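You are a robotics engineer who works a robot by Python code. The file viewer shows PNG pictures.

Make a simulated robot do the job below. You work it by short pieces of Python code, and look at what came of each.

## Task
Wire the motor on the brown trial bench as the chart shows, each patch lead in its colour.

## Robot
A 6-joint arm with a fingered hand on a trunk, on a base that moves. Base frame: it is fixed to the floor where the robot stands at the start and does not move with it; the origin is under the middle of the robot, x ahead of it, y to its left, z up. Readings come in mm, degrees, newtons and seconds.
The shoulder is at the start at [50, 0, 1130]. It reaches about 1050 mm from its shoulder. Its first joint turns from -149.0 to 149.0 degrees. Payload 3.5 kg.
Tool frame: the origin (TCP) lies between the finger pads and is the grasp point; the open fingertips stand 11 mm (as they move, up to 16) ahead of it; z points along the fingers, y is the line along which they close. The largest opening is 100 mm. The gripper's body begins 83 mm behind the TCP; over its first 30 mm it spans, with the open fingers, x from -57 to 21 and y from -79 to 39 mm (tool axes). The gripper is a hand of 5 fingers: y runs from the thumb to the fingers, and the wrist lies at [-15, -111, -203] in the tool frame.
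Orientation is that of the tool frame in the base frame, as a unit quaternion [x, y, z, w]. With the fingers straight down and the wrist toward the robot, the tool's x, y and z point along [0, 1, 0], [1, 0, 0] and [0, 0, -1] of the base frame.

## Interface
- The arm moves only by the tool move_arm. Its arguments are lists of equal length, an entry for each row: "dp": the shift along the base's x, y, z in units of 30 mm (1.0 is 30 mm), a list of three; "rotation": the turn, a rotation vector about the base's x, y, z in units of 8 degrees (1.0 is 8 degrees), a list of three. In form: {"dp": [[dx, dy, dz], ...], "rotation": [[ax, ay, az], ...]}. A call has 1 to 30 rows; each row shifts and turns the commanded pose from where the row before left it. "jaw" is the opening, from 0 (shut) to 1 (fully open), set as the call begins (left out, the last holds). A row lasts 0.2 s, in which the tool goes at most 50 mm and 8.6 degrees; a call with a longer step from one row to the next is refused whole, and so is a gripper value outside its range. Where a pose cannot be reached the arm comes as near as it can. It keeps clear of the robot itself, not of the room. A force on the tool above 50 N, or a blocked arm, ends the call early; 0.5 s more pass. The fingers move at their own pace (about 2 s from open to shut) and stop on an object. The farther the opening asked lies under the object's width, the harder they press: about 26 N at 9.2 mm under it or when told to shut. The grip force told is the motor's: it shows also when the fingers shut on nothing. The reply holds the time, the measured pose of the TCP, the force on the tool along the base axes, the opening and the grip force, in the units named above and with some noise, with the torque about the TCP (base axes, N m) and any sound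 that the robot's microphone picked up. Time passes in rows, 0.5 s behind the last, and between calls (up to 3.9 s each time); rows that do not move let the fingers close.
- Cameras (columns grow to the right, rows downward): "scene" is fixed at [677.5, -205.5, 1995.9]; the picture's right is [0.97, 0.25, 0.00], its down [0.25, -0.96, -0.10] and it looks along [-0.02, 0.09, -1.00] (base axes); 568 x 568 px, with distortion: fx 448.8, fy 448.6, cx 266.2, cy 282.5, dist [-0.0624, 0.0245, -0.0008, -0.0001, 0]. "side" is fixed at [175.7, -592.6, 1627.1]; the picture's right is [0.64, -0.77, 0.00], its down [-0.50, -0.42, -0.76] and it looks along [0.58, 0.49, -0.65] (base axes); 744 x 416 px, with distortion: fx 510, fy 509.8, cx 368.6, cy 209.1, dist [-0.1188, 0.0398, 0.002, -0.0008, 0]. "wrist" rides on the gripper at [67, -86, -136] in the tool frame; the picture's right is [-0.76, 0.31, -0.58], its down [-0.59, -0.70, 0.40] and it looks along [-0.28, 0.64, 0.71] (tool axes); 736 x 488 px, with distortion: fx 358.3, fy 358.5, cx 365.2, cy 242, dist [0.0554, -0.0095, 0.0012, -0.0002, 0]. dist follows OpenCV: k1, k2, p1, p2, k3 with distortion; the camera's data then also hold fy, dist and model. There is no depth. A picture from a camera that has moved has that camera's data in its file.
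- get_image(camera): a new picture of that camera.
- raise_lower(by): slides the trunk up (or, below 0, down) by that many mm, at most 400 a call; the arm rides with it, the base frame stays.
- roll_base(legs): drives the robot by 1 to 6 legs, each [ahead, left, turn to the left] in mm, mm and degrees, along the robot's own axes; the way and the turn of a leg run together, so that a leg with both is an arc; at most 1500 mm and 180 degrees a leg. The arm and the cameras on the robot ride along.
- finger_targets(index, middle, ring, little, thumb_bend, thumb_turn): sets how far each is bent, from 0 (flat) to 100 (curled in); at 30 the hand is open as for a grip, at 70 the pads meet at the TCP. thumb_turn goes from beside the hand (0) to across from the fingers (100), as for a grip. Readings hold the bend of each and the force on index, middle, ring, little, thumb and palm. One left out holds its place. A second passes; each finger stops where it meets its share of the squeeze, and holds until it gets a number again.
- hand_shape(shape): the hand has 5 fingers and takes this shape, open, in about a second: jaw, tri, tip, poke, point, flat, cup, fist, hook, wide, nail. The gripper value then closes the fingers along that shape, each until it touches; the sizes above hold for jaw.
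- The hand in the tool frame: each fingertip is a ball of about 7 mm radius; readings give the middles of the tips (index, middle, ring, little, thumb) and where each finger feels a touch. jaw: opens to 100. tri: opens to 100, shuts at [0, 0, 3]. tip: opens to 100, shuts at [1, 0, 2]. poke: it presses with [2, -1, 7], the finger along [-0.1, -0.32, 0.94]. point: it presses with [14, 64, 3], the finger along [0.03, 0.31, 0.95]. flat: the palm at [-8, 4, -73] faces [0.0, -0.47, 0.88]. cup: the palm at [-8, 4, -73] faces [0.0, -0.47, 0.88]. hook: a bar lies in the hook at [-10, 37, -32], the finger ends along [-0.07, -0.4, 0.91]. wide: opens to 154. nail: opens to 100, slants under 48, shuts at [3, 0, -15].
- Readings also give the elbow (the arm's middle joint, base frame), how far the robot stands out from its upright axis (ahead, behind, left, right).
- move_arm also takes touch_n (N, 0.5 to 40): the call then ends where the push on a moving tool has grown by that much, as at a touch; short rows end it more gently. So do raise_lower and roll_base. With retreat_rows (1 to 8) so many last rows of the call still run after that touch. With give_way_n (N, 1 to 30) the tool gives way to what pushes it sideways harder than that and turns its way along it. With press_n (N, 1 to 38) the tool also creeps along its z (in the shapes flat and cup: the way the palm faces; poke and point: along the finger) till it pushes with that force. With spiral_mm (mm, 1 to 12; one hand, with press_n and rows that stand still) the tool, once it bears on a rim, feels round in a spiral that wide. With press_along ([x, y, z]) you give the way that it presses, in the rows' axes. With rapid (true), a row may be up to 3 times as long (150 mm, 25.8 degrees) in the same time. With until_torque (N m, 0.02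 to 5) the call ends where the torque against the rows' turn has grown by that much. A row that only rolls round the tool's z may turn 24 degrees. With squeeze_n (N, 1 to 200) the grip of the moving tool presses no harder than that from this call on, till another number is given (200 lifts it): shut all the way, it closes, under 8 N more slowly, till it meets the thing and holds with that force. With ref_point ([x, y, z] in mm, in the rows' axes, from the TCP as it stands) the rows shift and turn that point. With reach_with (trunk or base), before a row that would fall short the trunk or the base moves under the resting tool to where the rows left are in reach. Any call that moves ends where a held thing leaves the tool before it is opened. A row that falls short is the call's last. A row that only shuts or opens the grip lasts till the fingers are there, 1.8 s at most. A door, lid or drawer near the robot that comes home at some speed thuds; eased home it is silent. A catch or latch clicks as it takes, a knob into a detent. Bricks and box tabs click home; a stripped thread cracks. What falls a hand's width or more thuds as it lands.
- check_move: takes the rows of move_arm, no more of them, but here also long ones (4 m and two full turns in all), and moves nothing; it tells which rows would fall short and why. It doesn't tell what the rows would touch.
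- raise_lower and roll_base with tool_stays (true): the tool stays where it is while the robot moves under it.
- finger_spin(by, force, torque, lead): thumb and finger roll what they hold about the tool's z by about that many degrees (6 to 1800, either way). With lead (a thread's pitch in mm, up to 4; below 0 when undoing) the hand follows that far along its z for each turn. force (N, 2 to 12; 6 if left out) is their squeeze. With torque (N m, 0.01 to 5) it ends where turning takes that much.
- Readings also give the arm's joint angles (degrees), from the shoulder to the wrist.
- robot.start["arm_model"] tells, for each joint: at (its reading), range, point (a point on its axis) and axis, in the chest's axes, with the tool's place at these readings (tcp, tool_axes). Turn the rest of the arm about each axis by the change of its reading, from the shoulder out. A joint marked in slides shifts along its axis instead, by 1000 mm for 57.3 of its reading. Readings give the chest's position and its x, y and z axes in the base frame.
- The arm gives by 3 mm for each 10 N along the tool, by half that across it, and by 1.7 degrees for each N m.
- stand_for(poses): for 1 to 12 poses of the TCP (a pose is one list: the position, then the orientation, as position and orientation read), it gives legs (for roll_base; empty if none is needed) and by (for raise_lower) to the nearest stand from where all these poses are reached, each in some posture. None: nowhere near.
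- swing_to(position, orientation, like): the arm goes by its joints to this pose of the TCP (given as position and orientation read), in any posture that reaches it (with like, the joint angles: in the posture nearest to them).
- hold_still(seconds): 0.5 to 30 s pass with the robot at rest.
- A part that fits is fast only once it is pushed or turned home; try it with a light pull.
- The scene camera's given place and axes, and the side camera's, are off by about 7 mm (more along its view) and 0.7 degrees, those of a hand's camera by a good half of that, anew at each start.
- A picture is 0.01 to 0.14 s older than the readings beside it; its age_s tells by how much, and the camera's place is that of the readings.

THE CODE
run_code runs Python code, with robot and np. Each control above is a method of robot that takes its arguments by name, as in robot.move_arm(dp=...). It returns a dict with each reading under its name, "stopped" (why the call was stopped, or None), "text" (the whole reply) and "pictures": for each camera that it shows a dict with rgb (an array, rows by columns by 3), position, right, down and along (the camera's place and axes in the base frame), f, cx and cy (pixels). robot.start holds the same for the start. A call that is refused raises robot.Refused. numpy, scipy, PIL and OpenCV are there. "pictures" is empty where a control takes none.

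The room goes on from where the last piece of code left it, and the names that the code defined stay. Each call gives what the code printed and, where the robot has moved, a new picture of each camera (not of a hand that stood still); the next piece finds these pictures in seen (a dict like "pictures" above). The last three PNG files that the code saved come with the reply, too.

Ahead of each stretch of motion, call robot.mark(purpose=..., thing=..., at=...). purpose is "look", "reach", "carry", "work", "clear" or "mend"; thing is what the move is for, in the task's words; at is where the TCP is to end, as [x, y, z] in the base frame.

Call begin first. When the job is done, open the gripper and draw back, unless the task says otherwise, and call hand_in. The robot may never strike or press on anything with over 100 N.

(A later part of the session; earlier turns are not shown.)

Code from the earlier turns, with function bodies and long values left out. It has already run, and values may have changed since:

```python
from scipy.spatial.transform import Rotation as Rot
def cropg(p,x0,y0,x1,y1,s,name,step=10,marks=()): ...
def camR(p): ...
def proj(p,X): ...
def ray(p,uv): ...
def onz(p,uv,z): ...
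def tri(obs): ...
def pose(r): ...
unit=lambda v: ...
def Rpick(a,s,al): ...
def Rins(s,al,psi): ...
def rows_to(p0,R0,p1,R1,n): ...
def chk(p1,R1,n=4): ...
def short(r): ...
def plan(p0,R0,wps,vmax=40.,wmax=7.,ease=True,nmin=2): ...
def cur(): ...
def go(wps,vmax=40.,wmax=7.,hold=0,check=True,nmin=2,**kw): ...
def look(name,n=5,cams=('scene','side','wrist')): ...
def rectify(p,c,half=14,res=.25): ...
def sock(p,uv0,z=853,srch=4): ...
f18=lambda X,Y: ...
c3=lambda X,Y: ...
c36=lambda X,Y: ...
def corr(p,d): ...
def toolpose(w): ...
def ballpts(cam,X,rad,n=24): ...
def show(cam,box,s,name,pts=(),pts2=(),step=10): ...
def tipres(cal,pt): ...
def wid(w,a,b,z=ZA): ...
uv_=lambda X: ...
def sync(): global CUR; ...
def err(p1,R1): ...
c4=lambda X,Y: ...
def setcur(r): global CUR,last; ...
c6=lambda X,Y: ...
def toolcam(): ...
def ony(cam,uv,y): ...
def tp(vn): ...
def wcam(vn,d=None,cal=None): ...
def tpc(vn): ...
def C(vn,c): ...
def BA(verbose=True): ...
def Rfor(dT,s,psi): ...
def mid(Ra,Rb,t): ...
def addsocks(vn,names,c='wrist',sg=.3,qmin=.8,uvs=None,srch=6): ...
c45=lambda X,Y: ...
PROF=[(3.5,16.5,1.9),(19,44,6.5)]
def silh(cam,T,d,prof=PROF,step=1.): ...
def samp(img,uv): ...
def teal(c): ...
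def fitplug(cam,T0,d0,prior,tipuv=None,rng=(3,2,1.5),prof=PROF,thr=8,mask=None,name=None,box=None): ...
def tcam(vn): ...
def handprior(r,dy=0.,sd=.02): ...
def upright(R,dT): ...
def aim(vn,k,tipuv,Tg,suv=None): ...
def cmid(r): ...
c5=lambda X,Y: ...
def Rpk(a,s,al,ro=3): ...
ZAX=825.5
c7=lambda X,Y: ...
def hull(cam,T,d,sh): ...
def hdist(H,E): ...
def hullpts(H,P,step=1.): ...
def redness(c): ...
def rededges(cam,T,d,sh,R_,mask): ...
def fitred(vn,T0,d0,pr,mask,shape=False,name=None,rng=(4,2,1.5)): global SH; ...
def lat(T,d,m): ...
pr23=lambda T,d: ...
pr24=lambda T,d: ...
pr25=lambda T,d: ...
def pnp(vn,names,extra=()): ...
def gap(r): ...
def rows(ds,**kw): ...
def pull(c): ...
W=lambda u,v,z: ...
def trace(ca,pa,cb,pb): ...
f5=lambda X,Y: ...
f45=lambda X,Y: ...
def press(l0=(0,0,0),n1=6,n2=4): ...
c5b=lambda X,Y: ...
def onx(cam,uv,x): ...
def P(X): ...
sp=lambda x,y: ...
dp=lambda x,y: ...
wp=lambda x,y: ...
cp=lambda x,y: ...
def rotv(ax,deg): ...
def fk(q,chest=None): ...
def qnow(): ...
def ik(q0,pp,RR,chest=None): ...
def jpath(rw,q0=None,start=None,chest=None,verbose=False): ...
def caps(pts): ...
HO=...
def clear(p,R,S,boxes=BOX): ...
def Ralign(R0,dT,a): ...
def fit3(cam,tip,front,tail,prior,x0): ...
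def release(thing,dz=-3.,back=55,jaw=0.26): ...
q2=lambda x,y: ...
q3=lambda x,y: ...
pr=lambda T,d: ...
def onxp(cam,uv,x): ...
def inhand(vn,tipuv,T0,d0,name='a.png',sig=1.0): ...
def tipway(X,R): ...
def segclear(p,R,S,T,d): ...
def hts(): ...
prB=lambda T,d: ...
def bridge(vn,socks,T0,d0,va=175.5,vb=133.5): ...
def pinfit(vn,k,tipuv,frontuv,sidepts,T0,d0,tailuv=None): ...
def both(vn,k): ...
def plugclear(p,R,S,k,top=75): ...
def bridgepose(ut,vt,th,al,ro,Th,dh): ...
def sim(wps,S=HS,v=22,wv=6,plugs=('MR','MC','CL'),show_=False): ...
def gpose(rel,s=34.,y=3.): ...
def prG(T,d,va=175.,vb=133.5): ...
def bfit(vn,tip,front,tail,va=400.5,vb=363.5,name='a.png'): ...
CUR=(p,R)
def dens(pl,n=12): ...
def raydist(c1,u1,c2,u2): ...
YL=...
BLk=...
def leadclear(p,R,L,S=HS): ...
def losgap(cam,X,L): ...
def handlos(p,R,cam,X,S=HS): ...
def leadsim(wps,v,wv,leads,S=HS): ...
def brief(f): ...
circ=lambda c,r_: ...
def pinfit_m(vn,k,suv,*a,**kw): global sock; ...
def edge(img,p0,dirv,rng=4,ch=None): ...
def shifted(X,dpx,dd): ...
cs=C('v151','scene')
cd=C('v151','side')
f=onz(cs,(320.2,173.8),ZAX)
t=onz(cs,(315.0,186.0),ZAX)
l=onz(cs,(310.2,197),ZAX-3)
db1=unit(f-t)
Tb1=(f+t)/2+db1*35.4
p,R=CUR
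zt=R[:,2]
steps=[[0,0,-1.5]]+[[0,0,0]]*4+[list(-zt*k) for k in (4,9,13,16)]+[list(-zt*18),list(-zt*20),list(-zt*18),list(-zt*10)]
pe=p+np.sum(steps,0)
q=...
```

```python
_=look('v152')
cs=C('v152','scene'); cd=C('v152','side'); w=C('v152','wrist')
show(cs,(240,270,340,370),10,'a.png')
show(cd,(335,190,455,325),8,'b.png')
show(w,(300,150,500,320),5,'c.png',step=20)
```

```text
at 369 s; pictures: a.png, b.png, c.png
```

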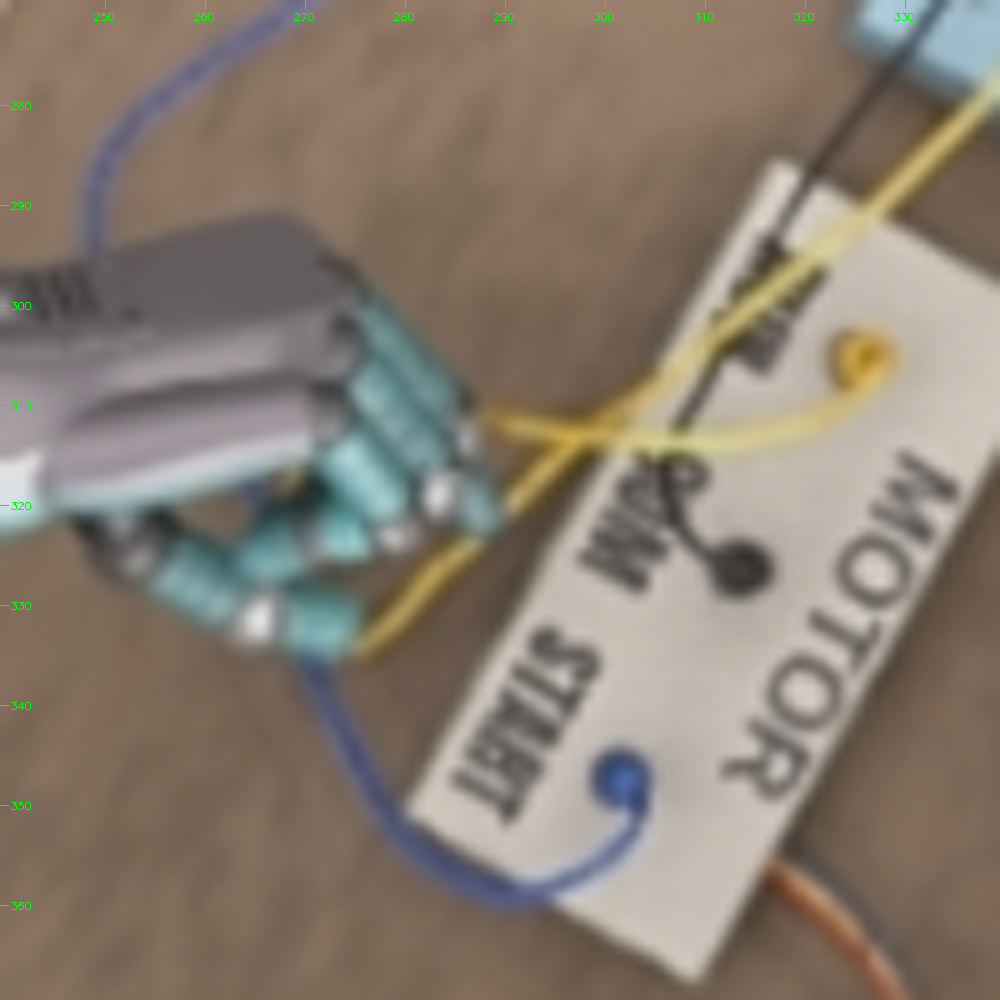

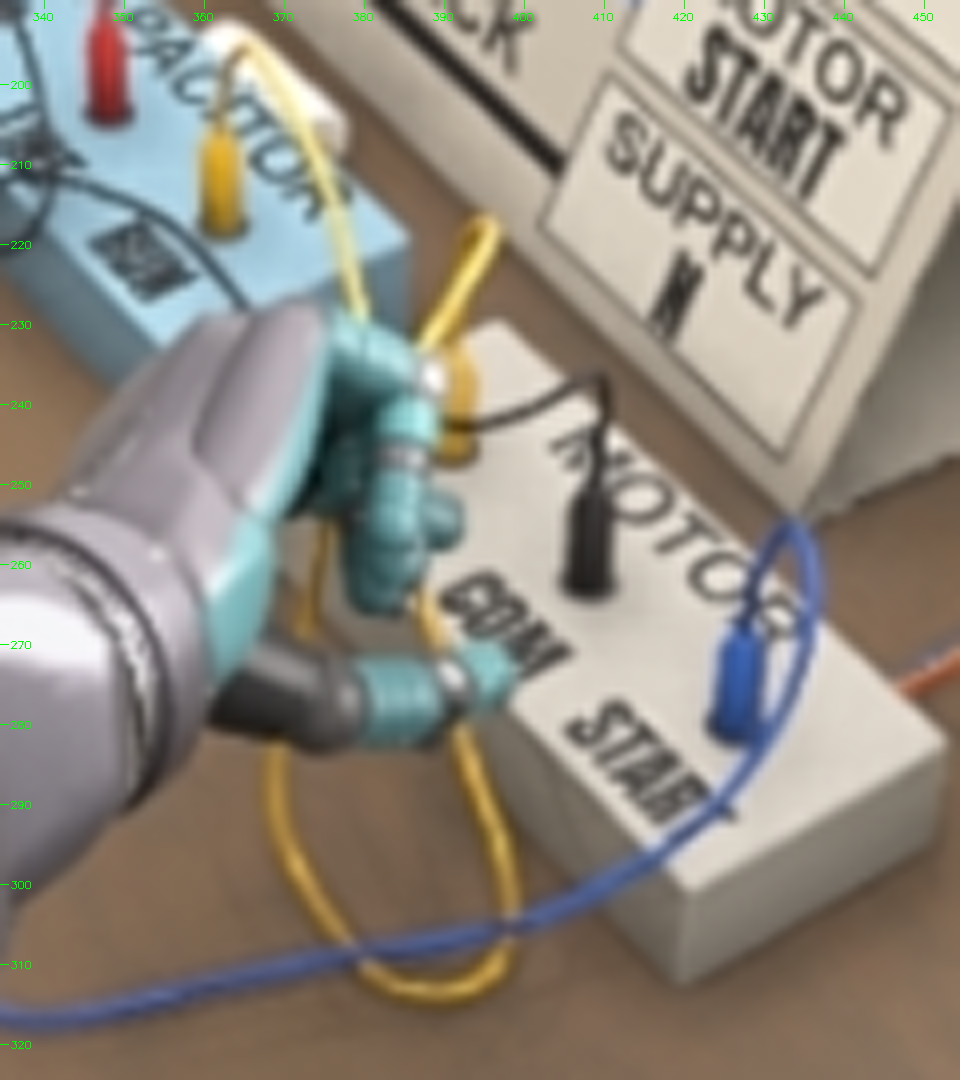

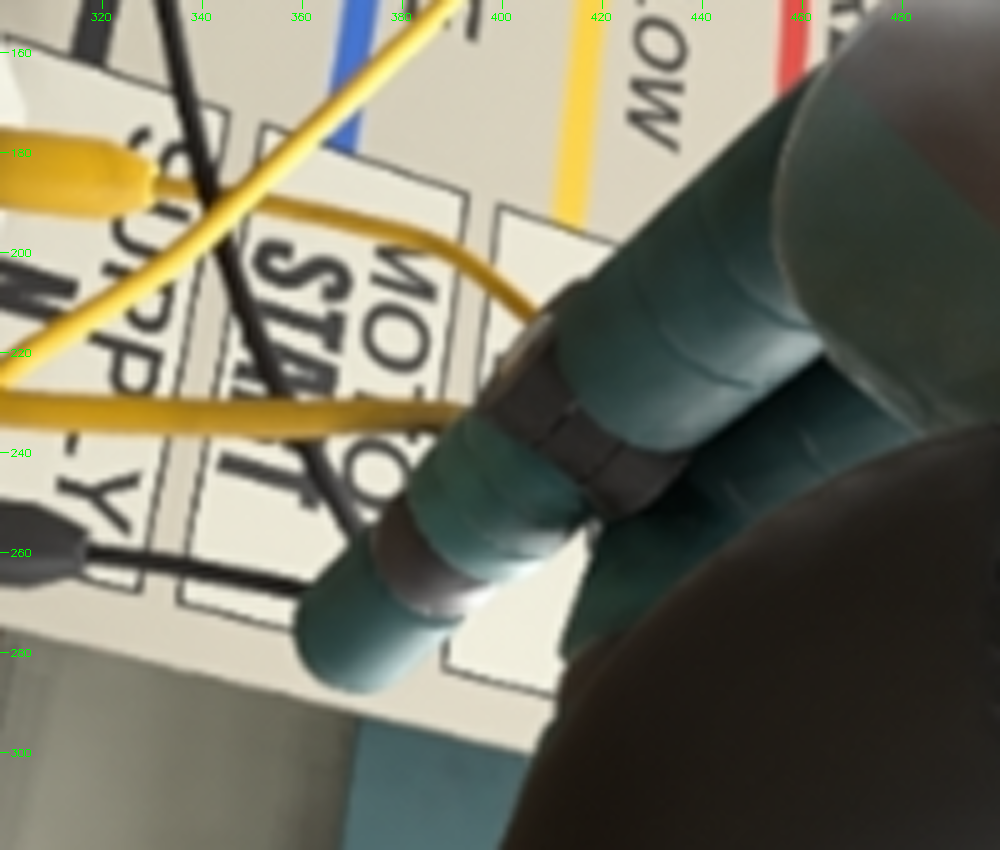

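```python
AL=39
dT=np.array([np.cos(np.radians(AL)),0,np.sin(np.radians(AL))]); nT=np.array([-dT[2],0,dT[0]])
FP=np.array([0.5,1,3])+3*nT; TT=FP+34*dT
Rg=Rpk(db1,1,AL,2.5); pg=Tb1-Rg@TT
print(P(pg),P(Rg@dT),P(Rg[:,2]),'turn',np.degrees(Rot.from_matrix(Rg@CUR[1].T).magnitude()))
p0,R0=CUR
Th,dh=TT.copy(),dT.copy()
wps=[(W(690,10,950),mid(R0,Rg,0.04)),(W(650,90,950),mid(R0,Rg,0.3)),(W(630,230,925),mid(R0,Rg,0.7)),(pg+W(0,-25,62),mid(R0,Rg,0.98)),(pg+[0,0,24],Rg)]
sim(wps,S=HO,v=36,wv=7)
leadsim(wps,36,7,[YL,BLk],HO)
```

```text
[630.7 383.6 830.6] [-0.1  1.   0. ] [-0.1  0.6 -0.8] turn 104.25809513748641
rows 18 min|J6| 33.5 max step [ 2.3  2.3  1.4  5.9  2.4 12.6] slide -0.2 6.3 end [ -7.  78.   6.  34. -36.  10.]
min supply,cap,motor,bench, ('MR', 'MC', 'CL') [ 97.2  90.9  88.7  23.3 108.4  79.3 135.1]
0 [721   6 909] 20.7 1.6 [(22, 11), (65, 76)]
1 [694  20 914] 28.3 4.0 [(44, 37), (84, 92)]
2 [679  40 915] 21.9 6.8 [(58, 53), (92, 99)]
3 [667  63 915] 22.9 6.8 [(75, 71), (100, 107)]
4 [656  87 916] 23.1 6.8 [(91, 90), (108, 114)]
5 [647 112 917] 22.6 6.8 [(108, 106), (114, 121)]
6 [641 136 917] 22.1 6.8 [(116, 121), (118, 127)]
7 [636 160 916] 22.2 6.8 [(124, 130), (122, 132)]
8 [632 184 914] 22.8 6.8 [(126, 137), (123, 134)]
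9 [629 210 911] 23.6 6.8 [(127, 145), (125, 136)]
10 [626 236 908] 24.7 6.8 [(130, 154), (122, 137)]
11 [623 263 905] 26.0 6.8 [(136, 164), (120, 135)]
12 [622 294 903] 29.9 6.8 [(142, 174), (116, 134)]
13 [623 328 900] 33.1 6.8 [(146, 186), (116, 138)]
14 [625 361 896] 32.9 6.8 [(151, 203), (117, 146)]
15 [626 390 888] 29.6 6.8 [(159, 221), (119, 155)]
16 [627 411 867] 31.2 2.6 [(170, 240), (117, 165)]
17 [627 420 850] 19.5 0.8 [(179, 252), (118, 172)]
at 369 s; pictures: none, as the robot has not moved
```

```python
robot.mark(purpose="reach",thing="blue patch lead, free plug",at=[float(x) for x in np.round(pg)])
r=go(wps,vmax=36,wmax=7,jaw=0.25)
_=look('v153')
w=C('v153','wrist')
a_,_=silh(w,Tb1,db1,PROF)
c=a_.mean(0)
show(w,(int(c[0])-80,int(c[1])-55,int(c[0])+80,int(c[1])+55),7,'a.png',pts=a_,pts2=[proj(w,Tb1)])
```

```text
NOT MOVED: would fall short: row 5 (row 5: joint 3 at its end (1 is at the shoulder); short by 24.0 mm and 7.0 degrees; another posture of the arm reaches the last pose; with reach_with the robot looks for a place from which the rows are in reach)
fingertips at the last pose, as now bent (base frame): [[732.0, 201.0, 849.0], [695.0, 176.0, 874.0], [688.0, 161.0, 871.0], [687.0, 148.0, 871.0], [689.0, 207.0, 852.0]]
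at 369 s; pictures: scene, wrist, side, a.png
```

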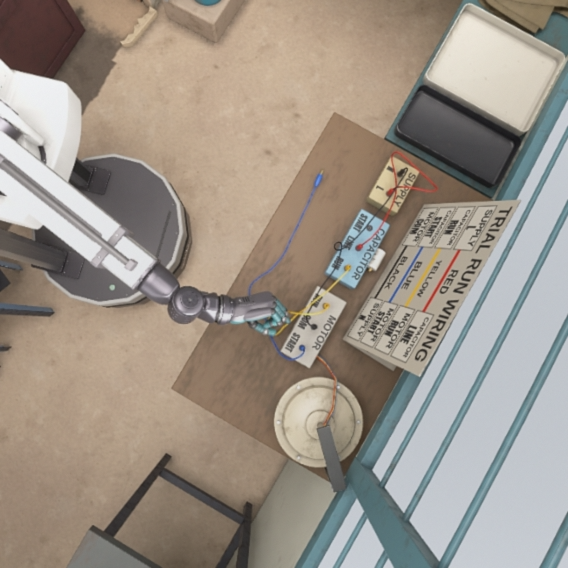

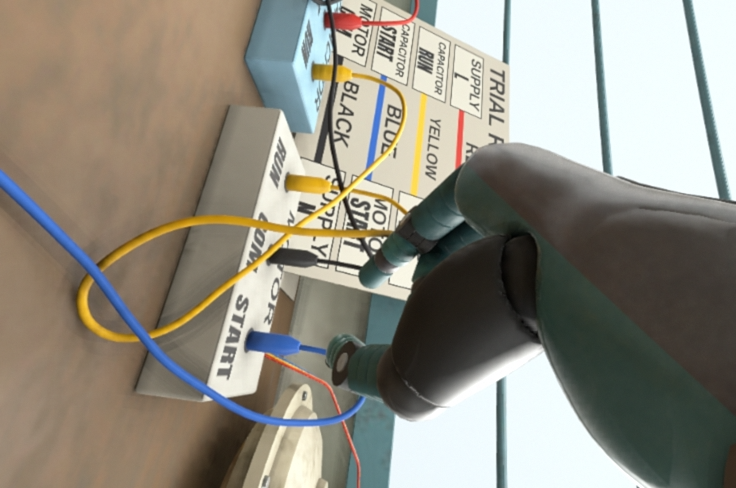

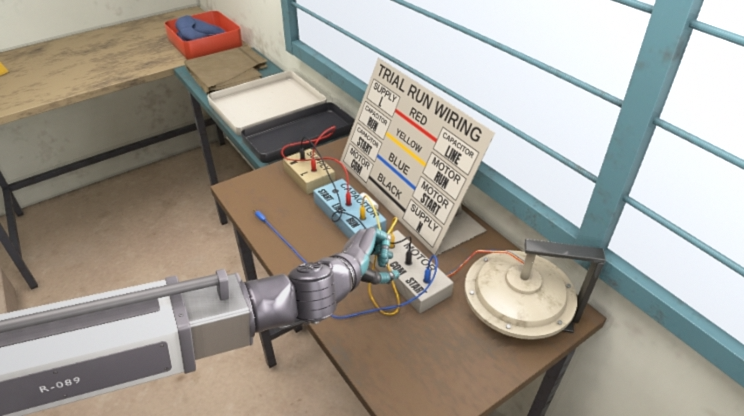

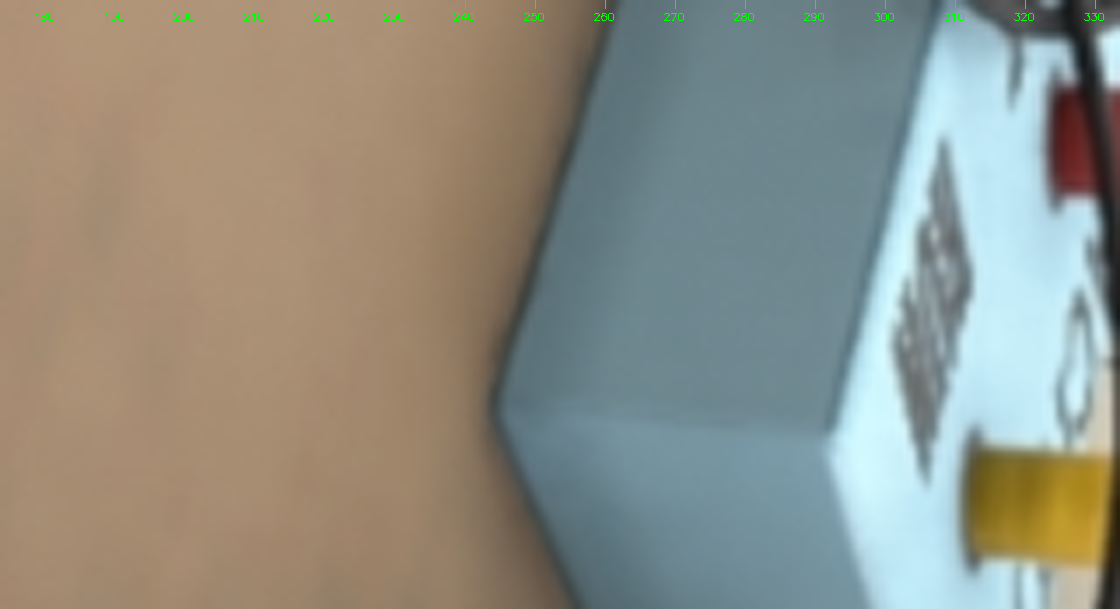

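```python
wps=[(W(708,15,950),mid(R0,Rg,0.06)),(W(688,85,950),mid(R0,Rg,0.36)),(W(660,220,925),mid(R0,Rg,0.75)),(pg+W(4,-25,62),mid(R0,Rg,0.98)),(pg+[0,0,24],Rg)]
sim(wps,S=HO,v=36,wv=7)
leadsim(wps,36,7,[YL,BLk],HO)
rw=plan(CUR[0],CUR[1],wps,36,7)
c=robot.check_move(**rw) if isinstance(rw,dict) else robot.check_move(dp=rw[0],rotation=rw[1])
print(c['text'])
```

```text
rows 18 min|J6| 33.4 max step [ 3.   2.4  1.1  6.4  2.6 13.1] slide 2.0 6.3 end [ -7.  78.   6.  34. -36.  10.]
min supply,cap,motor,bench, ('MR', 'MC', 'CL') [ 97.2  90.9  89.   23.3  95.   74.5 113.7]
0 [724  12 911] 19.8 3.4 [(20, 8), (59, 69)]
1 [710  33 915] 21.5 6.8 [(33, 24), (64, 71)]
2 [704  51 915] 16.0 6.8 [(42, 36), (67, 73)]
3 [698  67 916] 14.2 6.8 [(48, 48), (70, 76)]
4 [692  84 917] 14.4 6.8 [(59, 59), (73, 79)]
5 [686 102 918] 16.6 6.8 [(70, 70), (78, 84)]
6 [680 124 919] 19.2 6.8 [(75, 84), (83, 89)]
7 [674 146 918] 20.8 6.8 [(82, 90), (86, 95)]
8 [669 170 916] 22.5 6.8 [(87, 97), (89, 99)]
9 [664 196 914] 24.2 6.8 [(89, 107), (91, 102)]
10 [659 222 911] 25.8 6.8 [(94, 119), (94, 106)]
11 [654 251 908] 27.4 6.8 [(102, 132), (92, 108)]
12 [648 283 905] 32.4 5.8 [(113, 147), (93, 109)]
13 [642 321 902] 37.9 5.8 [(126, 167), (97, 119)]
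14 [636 359 897] 37.9 5.8 [(139, 193), (106, 135)]
15 [631 390 888] 32.8 5.8 [(154, 218), (115, 150)]
16 [628 411 866] 31.7 2.4 [(169, 240), (116, 164)]
17 [627 420 850] 19.3 0.8 [(179, 252), (118, 172)]
every row is in reach
fingertips at the last pose, as now bent (base frame): [[732.0, 201.0, 849.0], [695.0, 177.0, 874.0], [688.0, 161.0, 871.0], [687.0, 148.0, 871.0], [689.0, 207.0, 852.0]]
at 369 s; pictures: scene, wrist, side
```

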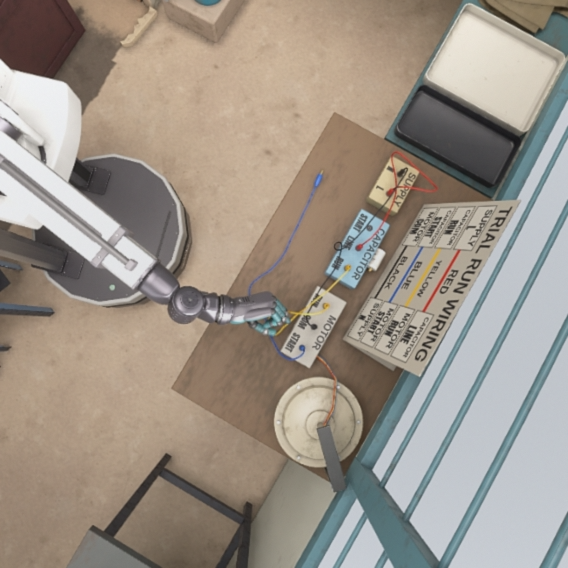

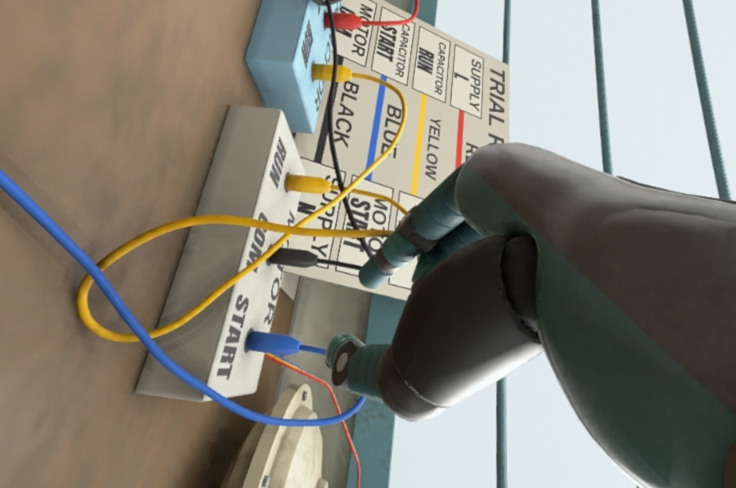

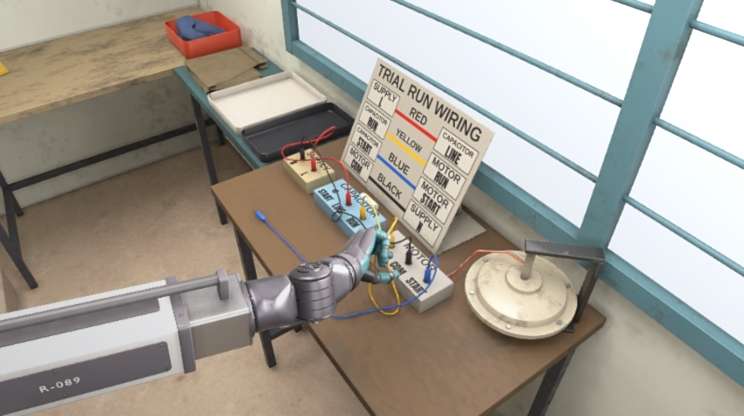

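```python
robot.mark(purpose="reach",thing="blue patch lead, free plug",at=[float(x) for x in np.round(pg)])
r=go(wps,vmax=36,wmax=7,jaw=0.25,hold=1)
_=look('v154')
w=C('v154','wrist')
a_,_=silh(w,Tb1,db1,PROF)
c=a_.mean(0)
show(w,(int(c[0])-80,int(c[1])-55,int(c[0])+80,int(c[1])+55),7,'a.png',pts=a_,pts2=[proj(w,Tb1)])
```

```text
t 373.2 pos [710.3, 201.6, 853.0] F [-0.4, 0.4, 0.4] M [0.0, -0.02, -0.02] w 23.2 grip 0.1 ff [0.1, 0.1, 0.0, 0.0, 0.0, 0.1] stop None
  tips [-0.4, 20.3, 3.3] [0.8, -20.3, 2.7] J [-7.1, 77.8, 0.0, 6.3, 34.1, -35.6, 9.4] trunk [-625.0, 85.0]
   ["joints allow a turn about the tool's z of: [160.0, -180.0]"]
at 373 s; pictures: scene, wrist, side, a.png
```

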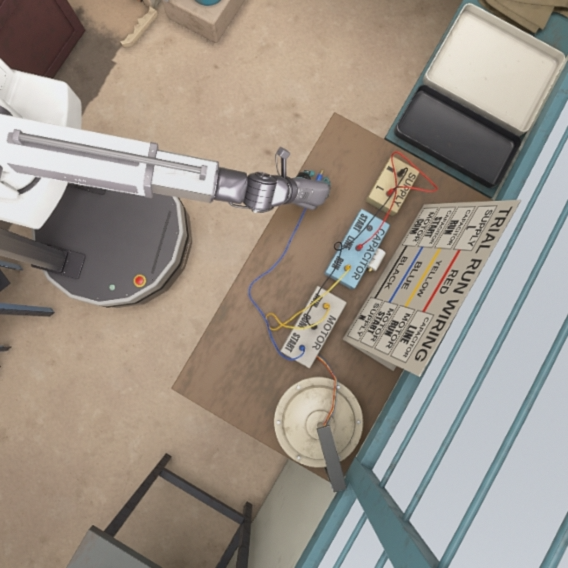

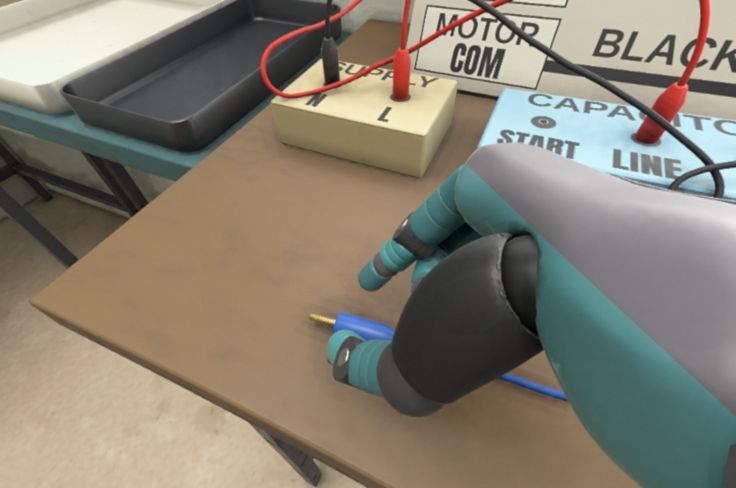

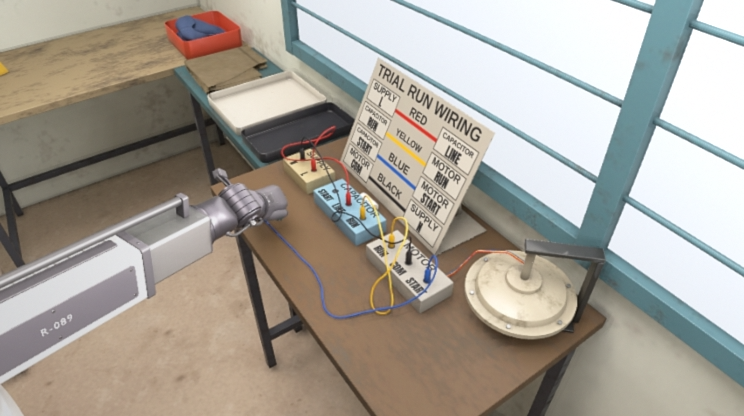

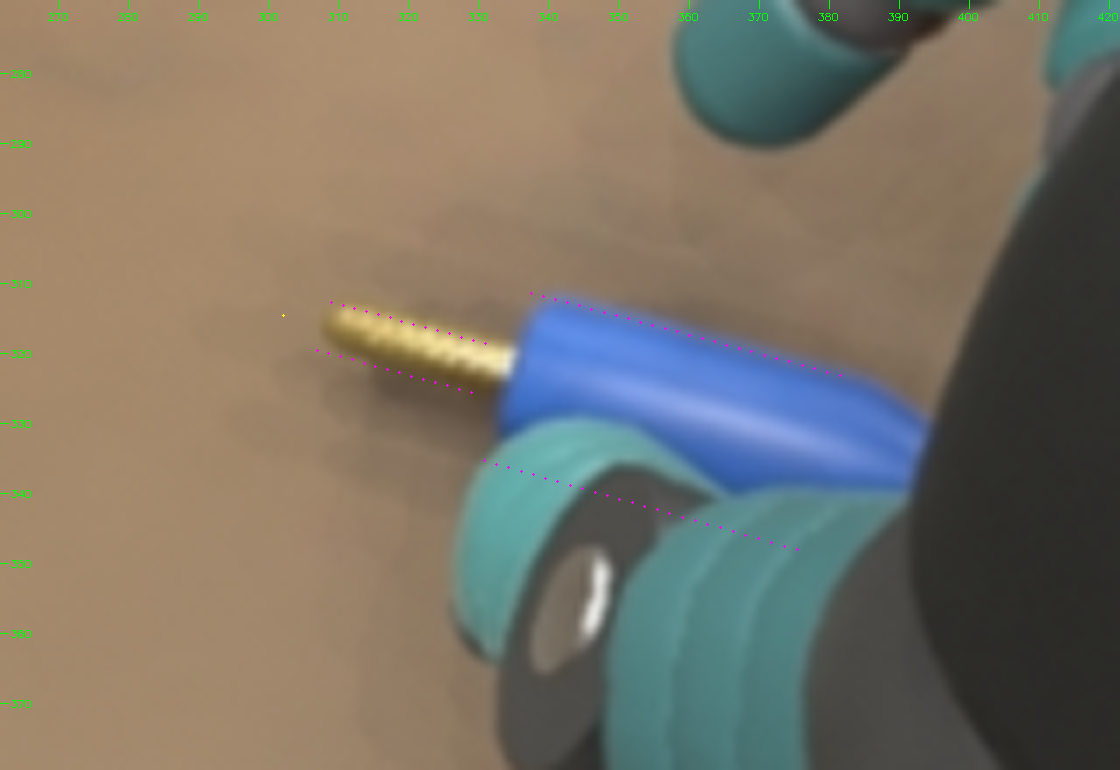

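```python
T1,d1=fitplug(w,Tb1-3*db1,db1,pr,tipuv=(308.0,315.0),name='a.png')
print(P(T1),P(d1*100))
Rg=Rpk(unit([d1[0],d1[1],0]),1,AL,2.5); T1f=T1.copy(); T1f[2]=ZAX; pg=T1f-Rg@TT
pv,Rv=tpc('v154'); print('off',pv-CUR[0],'move',P(pg-CUR[0]),np.degrees(Rot.from_matrix(Rg@CUR[1].T).magnitude()))
```

```text
fit tip [715.73 234.7  825.52] dir [0.15 0.99 0.  ] n 40 dr [-0.15  0.13]
[627.7 416.3 825.5] [-12.1  99.3   0.1]
off [0. 0. 0.] move [  0.6  -2.5 -22.7] 0.47058456052640557
at 373 s; pictures: a.png
```

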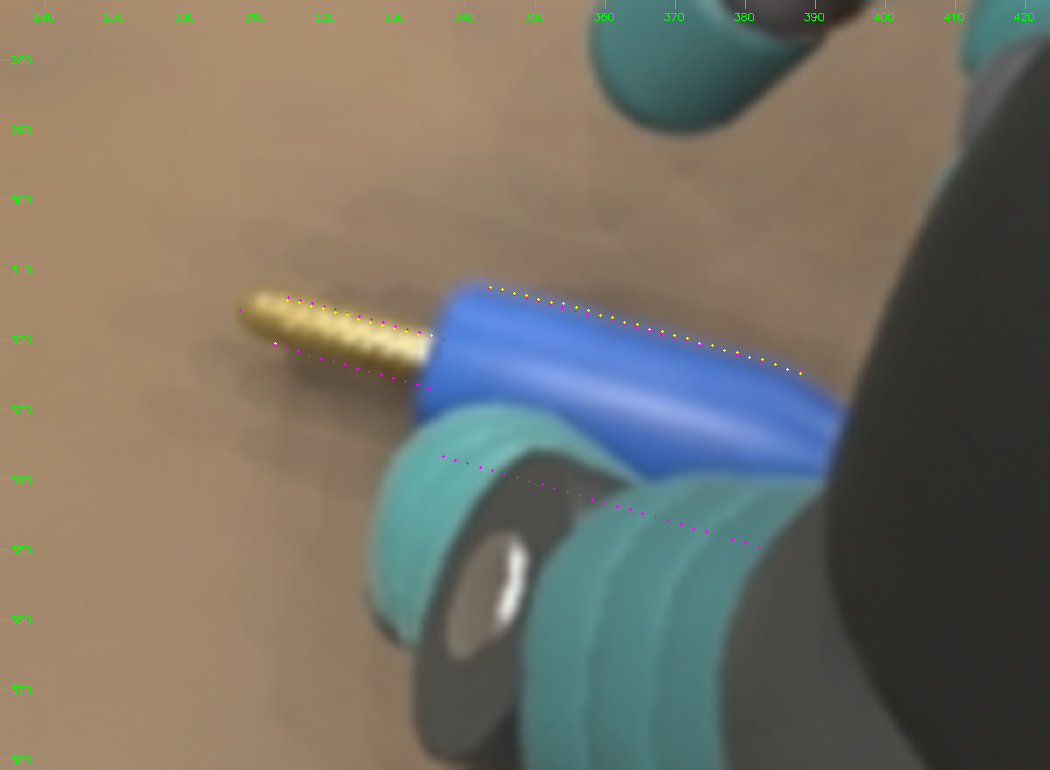

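```python
robot.mark(purpose="reach",thing="blue patch lead, free plug",at=[float(x) for x in np.round(pg)])
r=go([(pg+[0,0,13],Rg),(pg-[0,0,1],Rg)],vmax=4,touch_n=2.5)
print('z above plan',CUR[0][2]-pg[2])
if CUR[0][2]-pg[2]<3.5:
    r=rows([[0,0,0]]*2,jaw=0,squeeze_n=3)
    r=rows([[0,0,0]]*5,press_n=8,press_along=[0,0,-1])
_=look('v155')
Th,dh=inhand('v155',(298,290),TT,dT) if False else (TT,dT)
w=C('v155','wrist')
a_,_=silh(w,T1,d1,PROF)
show(w,(270,255,420,345),7,'a.png',pts=a_,pts2=[proj(w,T1)])
```

```text
t 375.5 pos [710.0, 198.3, 832.2] F [0.3, -1.0, 0.5] M [-0.06, -0.03, 0.0] w 23.1 grip 0.2 ff [0.7, 0.1, 0.1, 0.0, 0.0, 0.1] stop stopped in row 8: the force on the tool changed by as much as was asked; the commanded pose now lies on the row's line, as far along as the tool got
  tips [-0.4, 20.3, 3.3] [0.8, -20.3, 2.7] J [-6.8, 76.0, 0.0, 6.6, 35.5, -34.6, 7.5] trunk [-625.0, 85.0]
   ['touch: [[-6.3, 24.4, 9.5], -, -, -, -]', "joints allow a turn about the tool's z of: [160.0, -170.0]", "stopped in row 8: the force on the tool changed by as much as was asked; the commanded pose now lies on the row's line, as far along as the tool got"]
z above plan 1.422957468697632
t 377.0 pos [711.3, 199.5, 831.7] F [0.1, 0.7, 0.2] M [0.02, 0.03, 0.01] w 9.1 grip 2.9 ff [2.3, 0.0, 0.0, 0.1, 2.5, 0.0] stop None
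  tips [1.5, 14.1, 2.5] [0.4, -8.9, 3.2] J [-6.9, 76.0, 0.0, 6.7, 35.3, -34.6, 7.7] trunk [-625.0, 85.0]
   ['mean force: [-0.09, 0.12, 0.47]', 'touch: [[-0.6, 8.4, 4.9], -, -, -, [-0.8, -2.8, 3.9]]', "joints allow a turn about the tool's z of: [160.0, -170.0]"]
t 378.1 pos [710.5, 198.0, 831.8] F [-0.3, -0.1, 8.2] M [0.03, 0.0, 0.03] w 15.8 grip 3.0 ff [4.6, 0.0, 0.0, 0.0, 6.8, 0.0] stop None
  tips [1.5, 14.1, 2.5] [2.3, -9.3, 2.8] J [-6.8, 75.8, 0.0, 6.7, 35.6, -34.5, 7.3] trunk [-625.0, 85.0]
   ['mean force: [-0.01, 0.16, 5.72]', 'touch: [[-0.6, 10.2, 5.4], -, -, -, [-1.8, -6.8, 8.0]]', "joints allow a turn about the tool's z of: [160.0, -170.0]"]
at 378 s; pictures: scene, wrist, side, a.png
```

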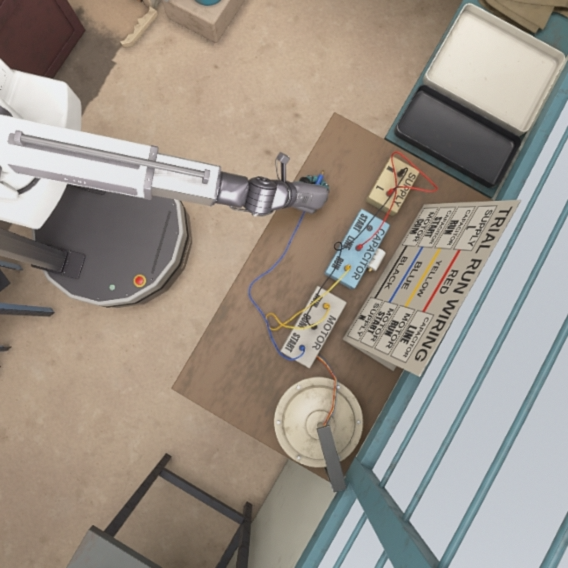

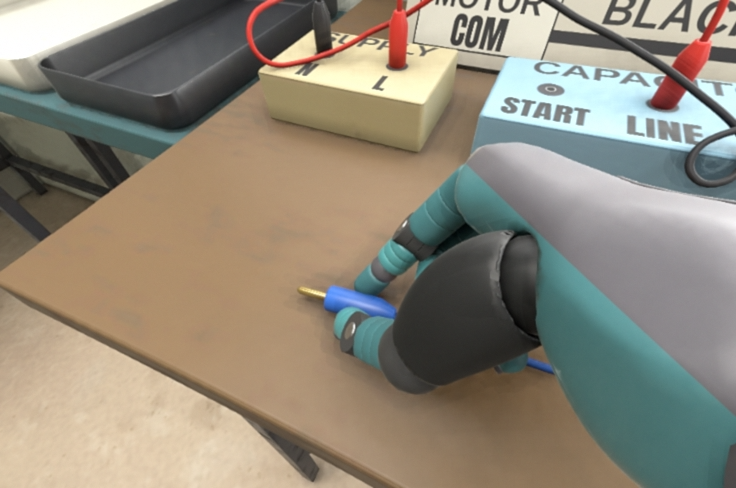

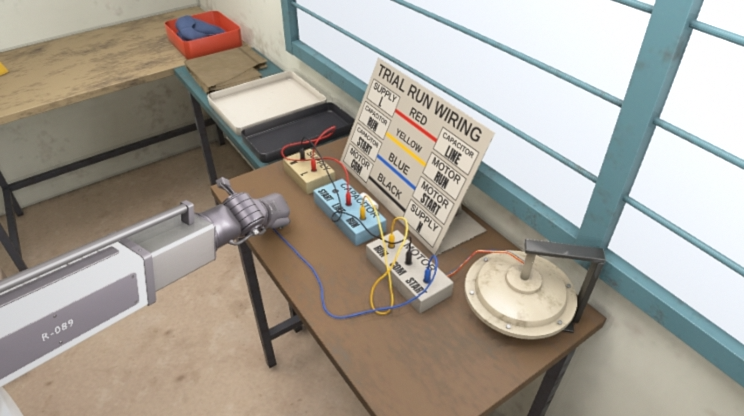

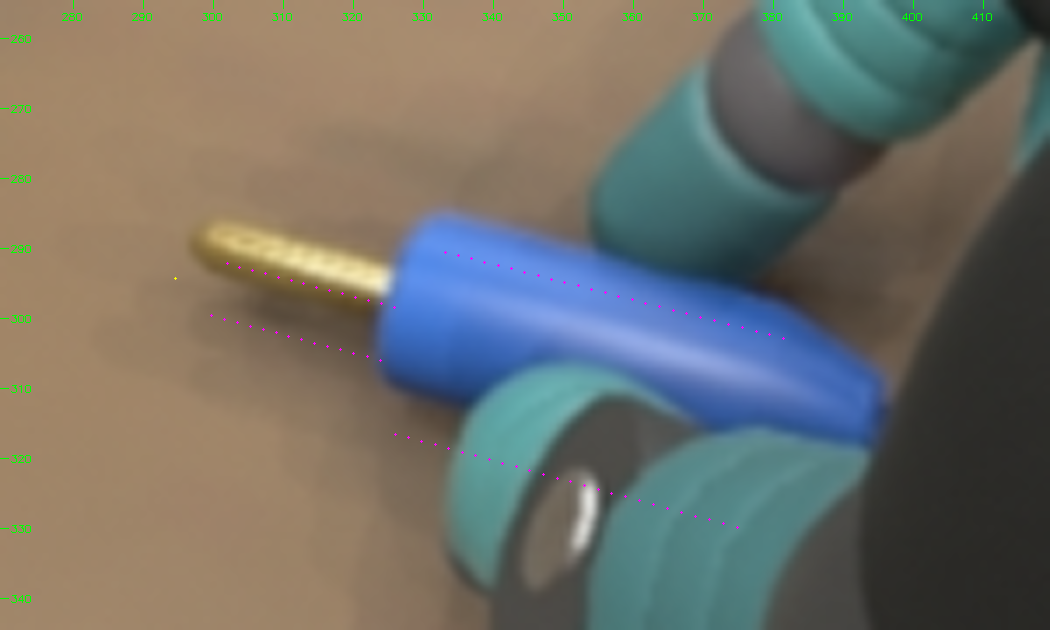

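```python
Th,dh=inhand('v155',(297.0,289.0),TT+[0,2,0],dT)
pb,Rb=bridgepose(789,408.5,8,39,-6,Th,dh)
p0,R0=CUR
print(P(pb),P(pb+Rb@Th),P(Rb@dh),np.degrees(Rot.from_matrix(Rb@R0.T).magnitude()))
wps=[(p0+[0,0,10],R0),tipway(W(672,415,853),mid(R0,Rb,0.35)),tipway(W(732,411,874),mid(R0,Rb,0.8)),tipway(W(775,409.5,871),Rb),(pb+[0,0,7],Rb)]
sim(wps,v=22,wv=5,plugs=('CL','SL'))
leadsim(wps,22,5,[BLk])
```

```text
fit tip [25.68  2.78 25.91] dir [0.79 0.01 0.62] n 35 dr [-0.35 -0.07]
index tip s 33.3 y 11.8 out -3.4
thumb tip s 32.8 y -11.6 out -3.7
index touch s 33.2 y 7.9 out 0.2
thumb touch s 32.8 y -9.1 out 3.0
alpha 38.26029708194772
[781.3 373.4 868. ] [789.  408.5 861.1] [ 0.1  1.  -0.1] 16.747194148837476
rows 9 min|J6| 28.1 max step [0.4 1.  1.  4.5 1.6 4.5] slide 6.5 11.9 end [ -6.  81.  12.   9. -28.  33.]
min supply,cap,motor,bench, ('CL', 'SL') [ 18.3  11.4 161.3  13.   26.3  48.6]
0 [631 416 837] 10.3 0.1 [(116, 172)]
1 [647 416 846] 17.7 2.9 [(105, 156)]
2 [672 415 853] 24.9 2.9 [(86, 133)]
3 [693 414 862] 21.5 2.6 [(72, 113)]
4 [714 412 871] 21.4 2.6 [(54, 93)]
5 [735 411 874] 20.2 2.5 [(36, 74)]
6 [757 410 873] 20.9 1.7 [(19, 58)]
7 [779 409 870] 21.0 1.4 [(4, 44)]
8 [789 408 868] 10.5 0.0 [(-2, 40)]
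at 378 s; pictures: a.png
```

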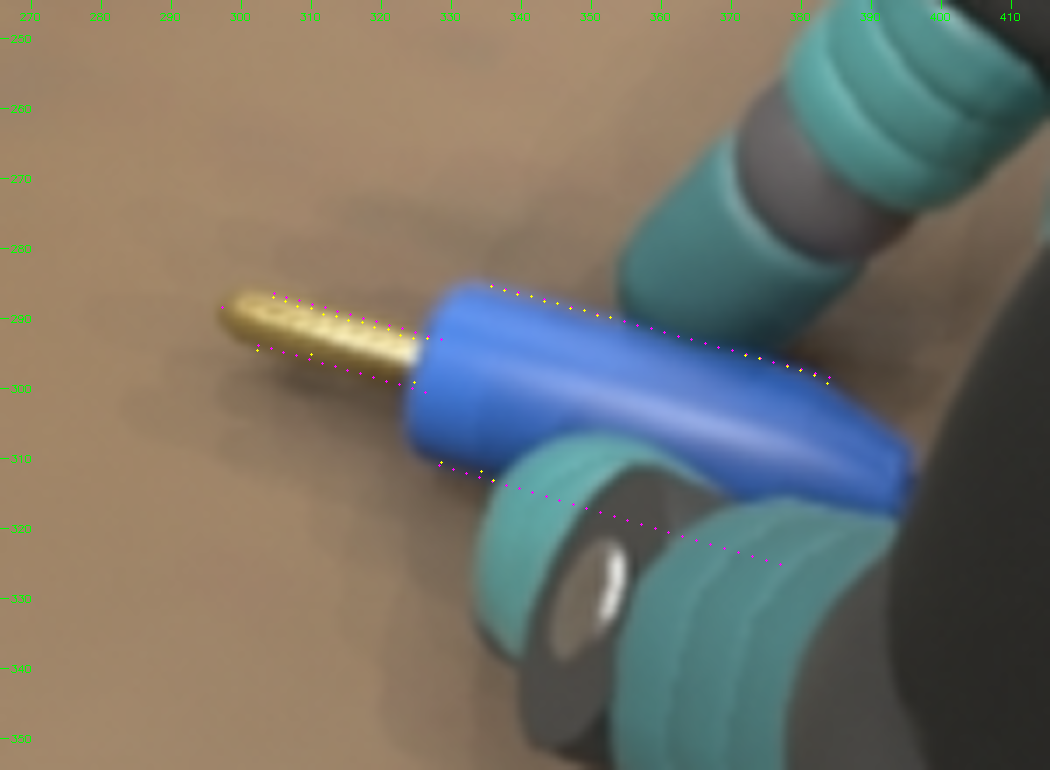

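```python
robot.mark(purpose="carry",thing="blue patch lead plug to the gap between the boxes, for a deeper pinch",at=[float(x) for x in np.round(pb)])
r=go(wps,vmax=20,wmax=5,squeeze_n=9)
_=look('v156')
w=C('v156','wrist')
a_,_=silh(tcam('v156'),Th,dh,PROF)
show(w,(270,255,420,345),7,'a.png',pts=a_)
```

```text
t 380.5 pos [853.2, 153.1, 871.2] F [0.8, -0.3, -0.4] M [-0.02, 0.0, -0.04] w 6.8 grip 3.5 ff [3.8, 0.0, 0.0, 0.1, 3.9, 0.1] stop None
  tips [1.1, 13.3, 2.4] [-0.1, -8.6, 2.8] J [-6.4, 80.8, 0.0, 12.0, 9.1, -28.2, 32.6] trunk [-625.0, 85.0]
   ['touch: [[-0.4, 8.2, 4.4], -, -, -, [-1.3, -4.4, 3.9]]', "joints allow a turn about the tool's z of: [90.0, -10.0]"]
at 380 s; pictures: scene, wrist, side, a.png
```

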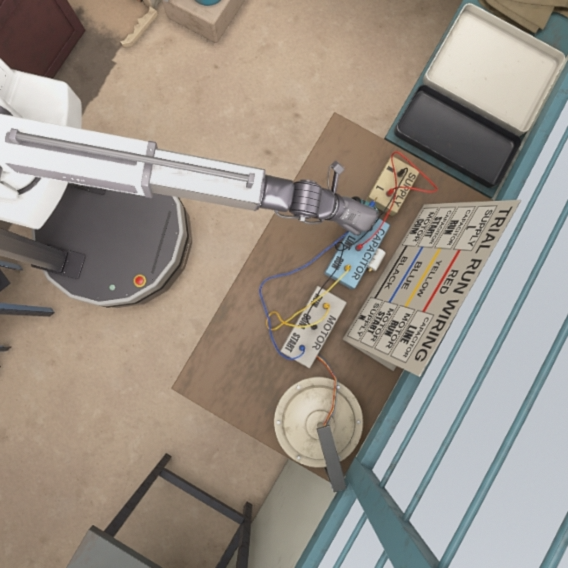

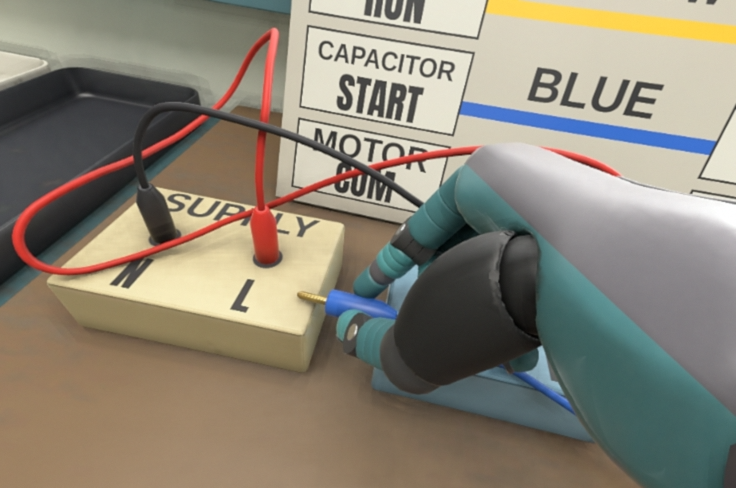

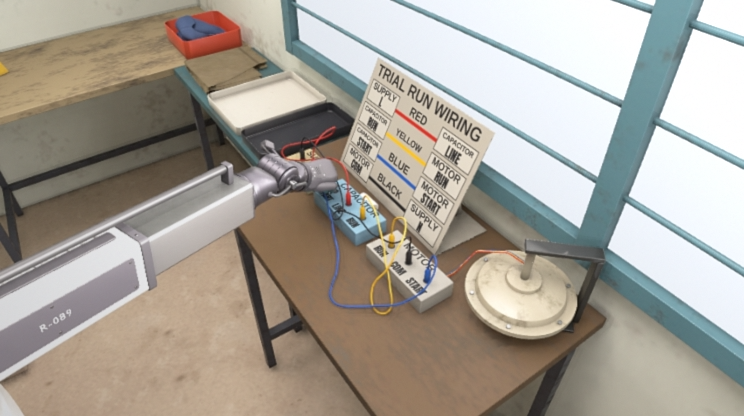

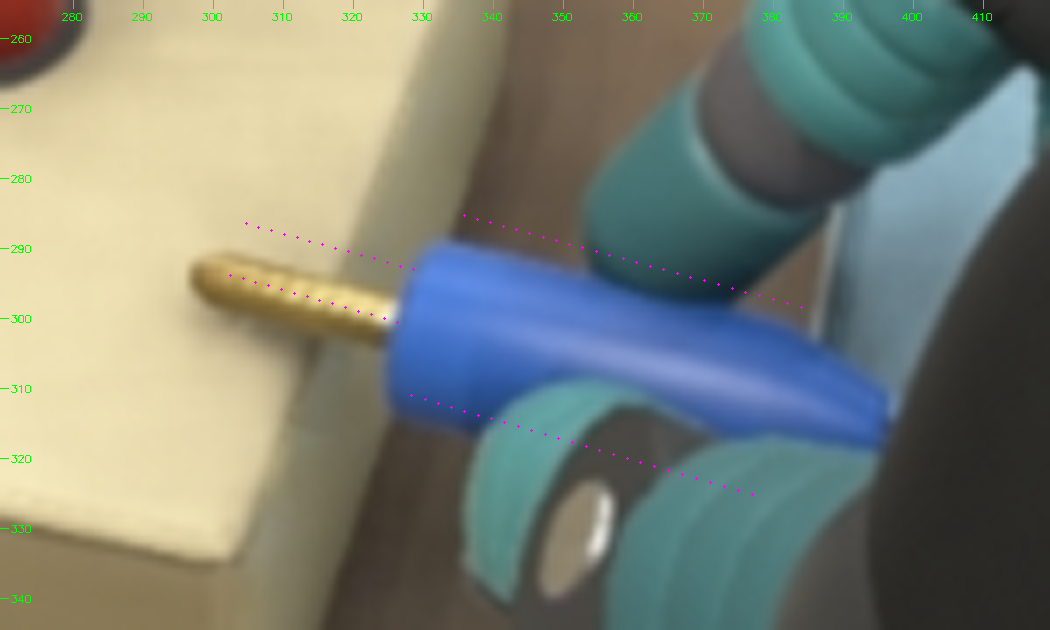

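```python
r=rows([[0,0,-1.3]]*3,touch_n=1.5)
print(P(CUR[0]))
R=CUR[1]; n=R@np.array([-dh[2],0,dh[0]])
robot.mark(purpose="reach",thing="blue patch lead plug, deeper pinch",at=[float(x) for x in np.round(CUR[0]+4*n)])
r=rows([[0,0,0]]*2+[n*1.6]*2,jaw=0.22,squeeze_n=20)
_=look('v157')
w=C('v157','wrist')
show(w,(270,245,420,335),7,'a.png')
```

```text
t 381.6 pos [852.4, 153.1, 870.6] F [-0.2, 0.3, 0.8] M [0.02, -0.01, -0.02] w 15.7 grip 4.5 ff [4.7, 0.0, 0.0, 0.0, 4.6, 0.0] stop stopped in row 3: the force on the tool changed by as much as was asked; the commanded pose now lies on the row's line, as far along as the tool got
  tips [1.1, 13.3, 2.4] [1.8, -8.7, 3.0] J [-6.4, 80.7, 0.0, 12.0, 9.0, -28.0, 32.7] trunk [-625.0, 85.0]
   ['touch: [[0.0, 8.1, 4.4], -, -, -, [-0.3, -3.8, 4.4]]', "joints allow a turn about the tool's z of: [90.0, -10.0]", "stopped in row 3: the force on the tool changed by as much as was asked; the commanded pose now lies on the row's line, as far along as the tool got"]
[781.2 374.5 870.9]
t 383.3 pos [852.0, 153.5, 867.5] F [-0.3, 1.2, 0.0] M [-0.01, -0.01, 0.02] w 25.1 grip 0.1 ff [0.1, 0.1, 0.1, 0.0, 0.0, 0.0] stop None
  tips [-0.2, 17.7, 3.7] [-0.3, -19.1, 3.1] J [-6.4, 80.4, 0.0, 12.0, 9.1, -27.7, 32.6] trunk [-625.0, 85.0]
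   ["joints allow a turn about the tool's z of: [90.0, 0.0]"]
at 383 s; pictures: scene, wrist, side, a.png
```

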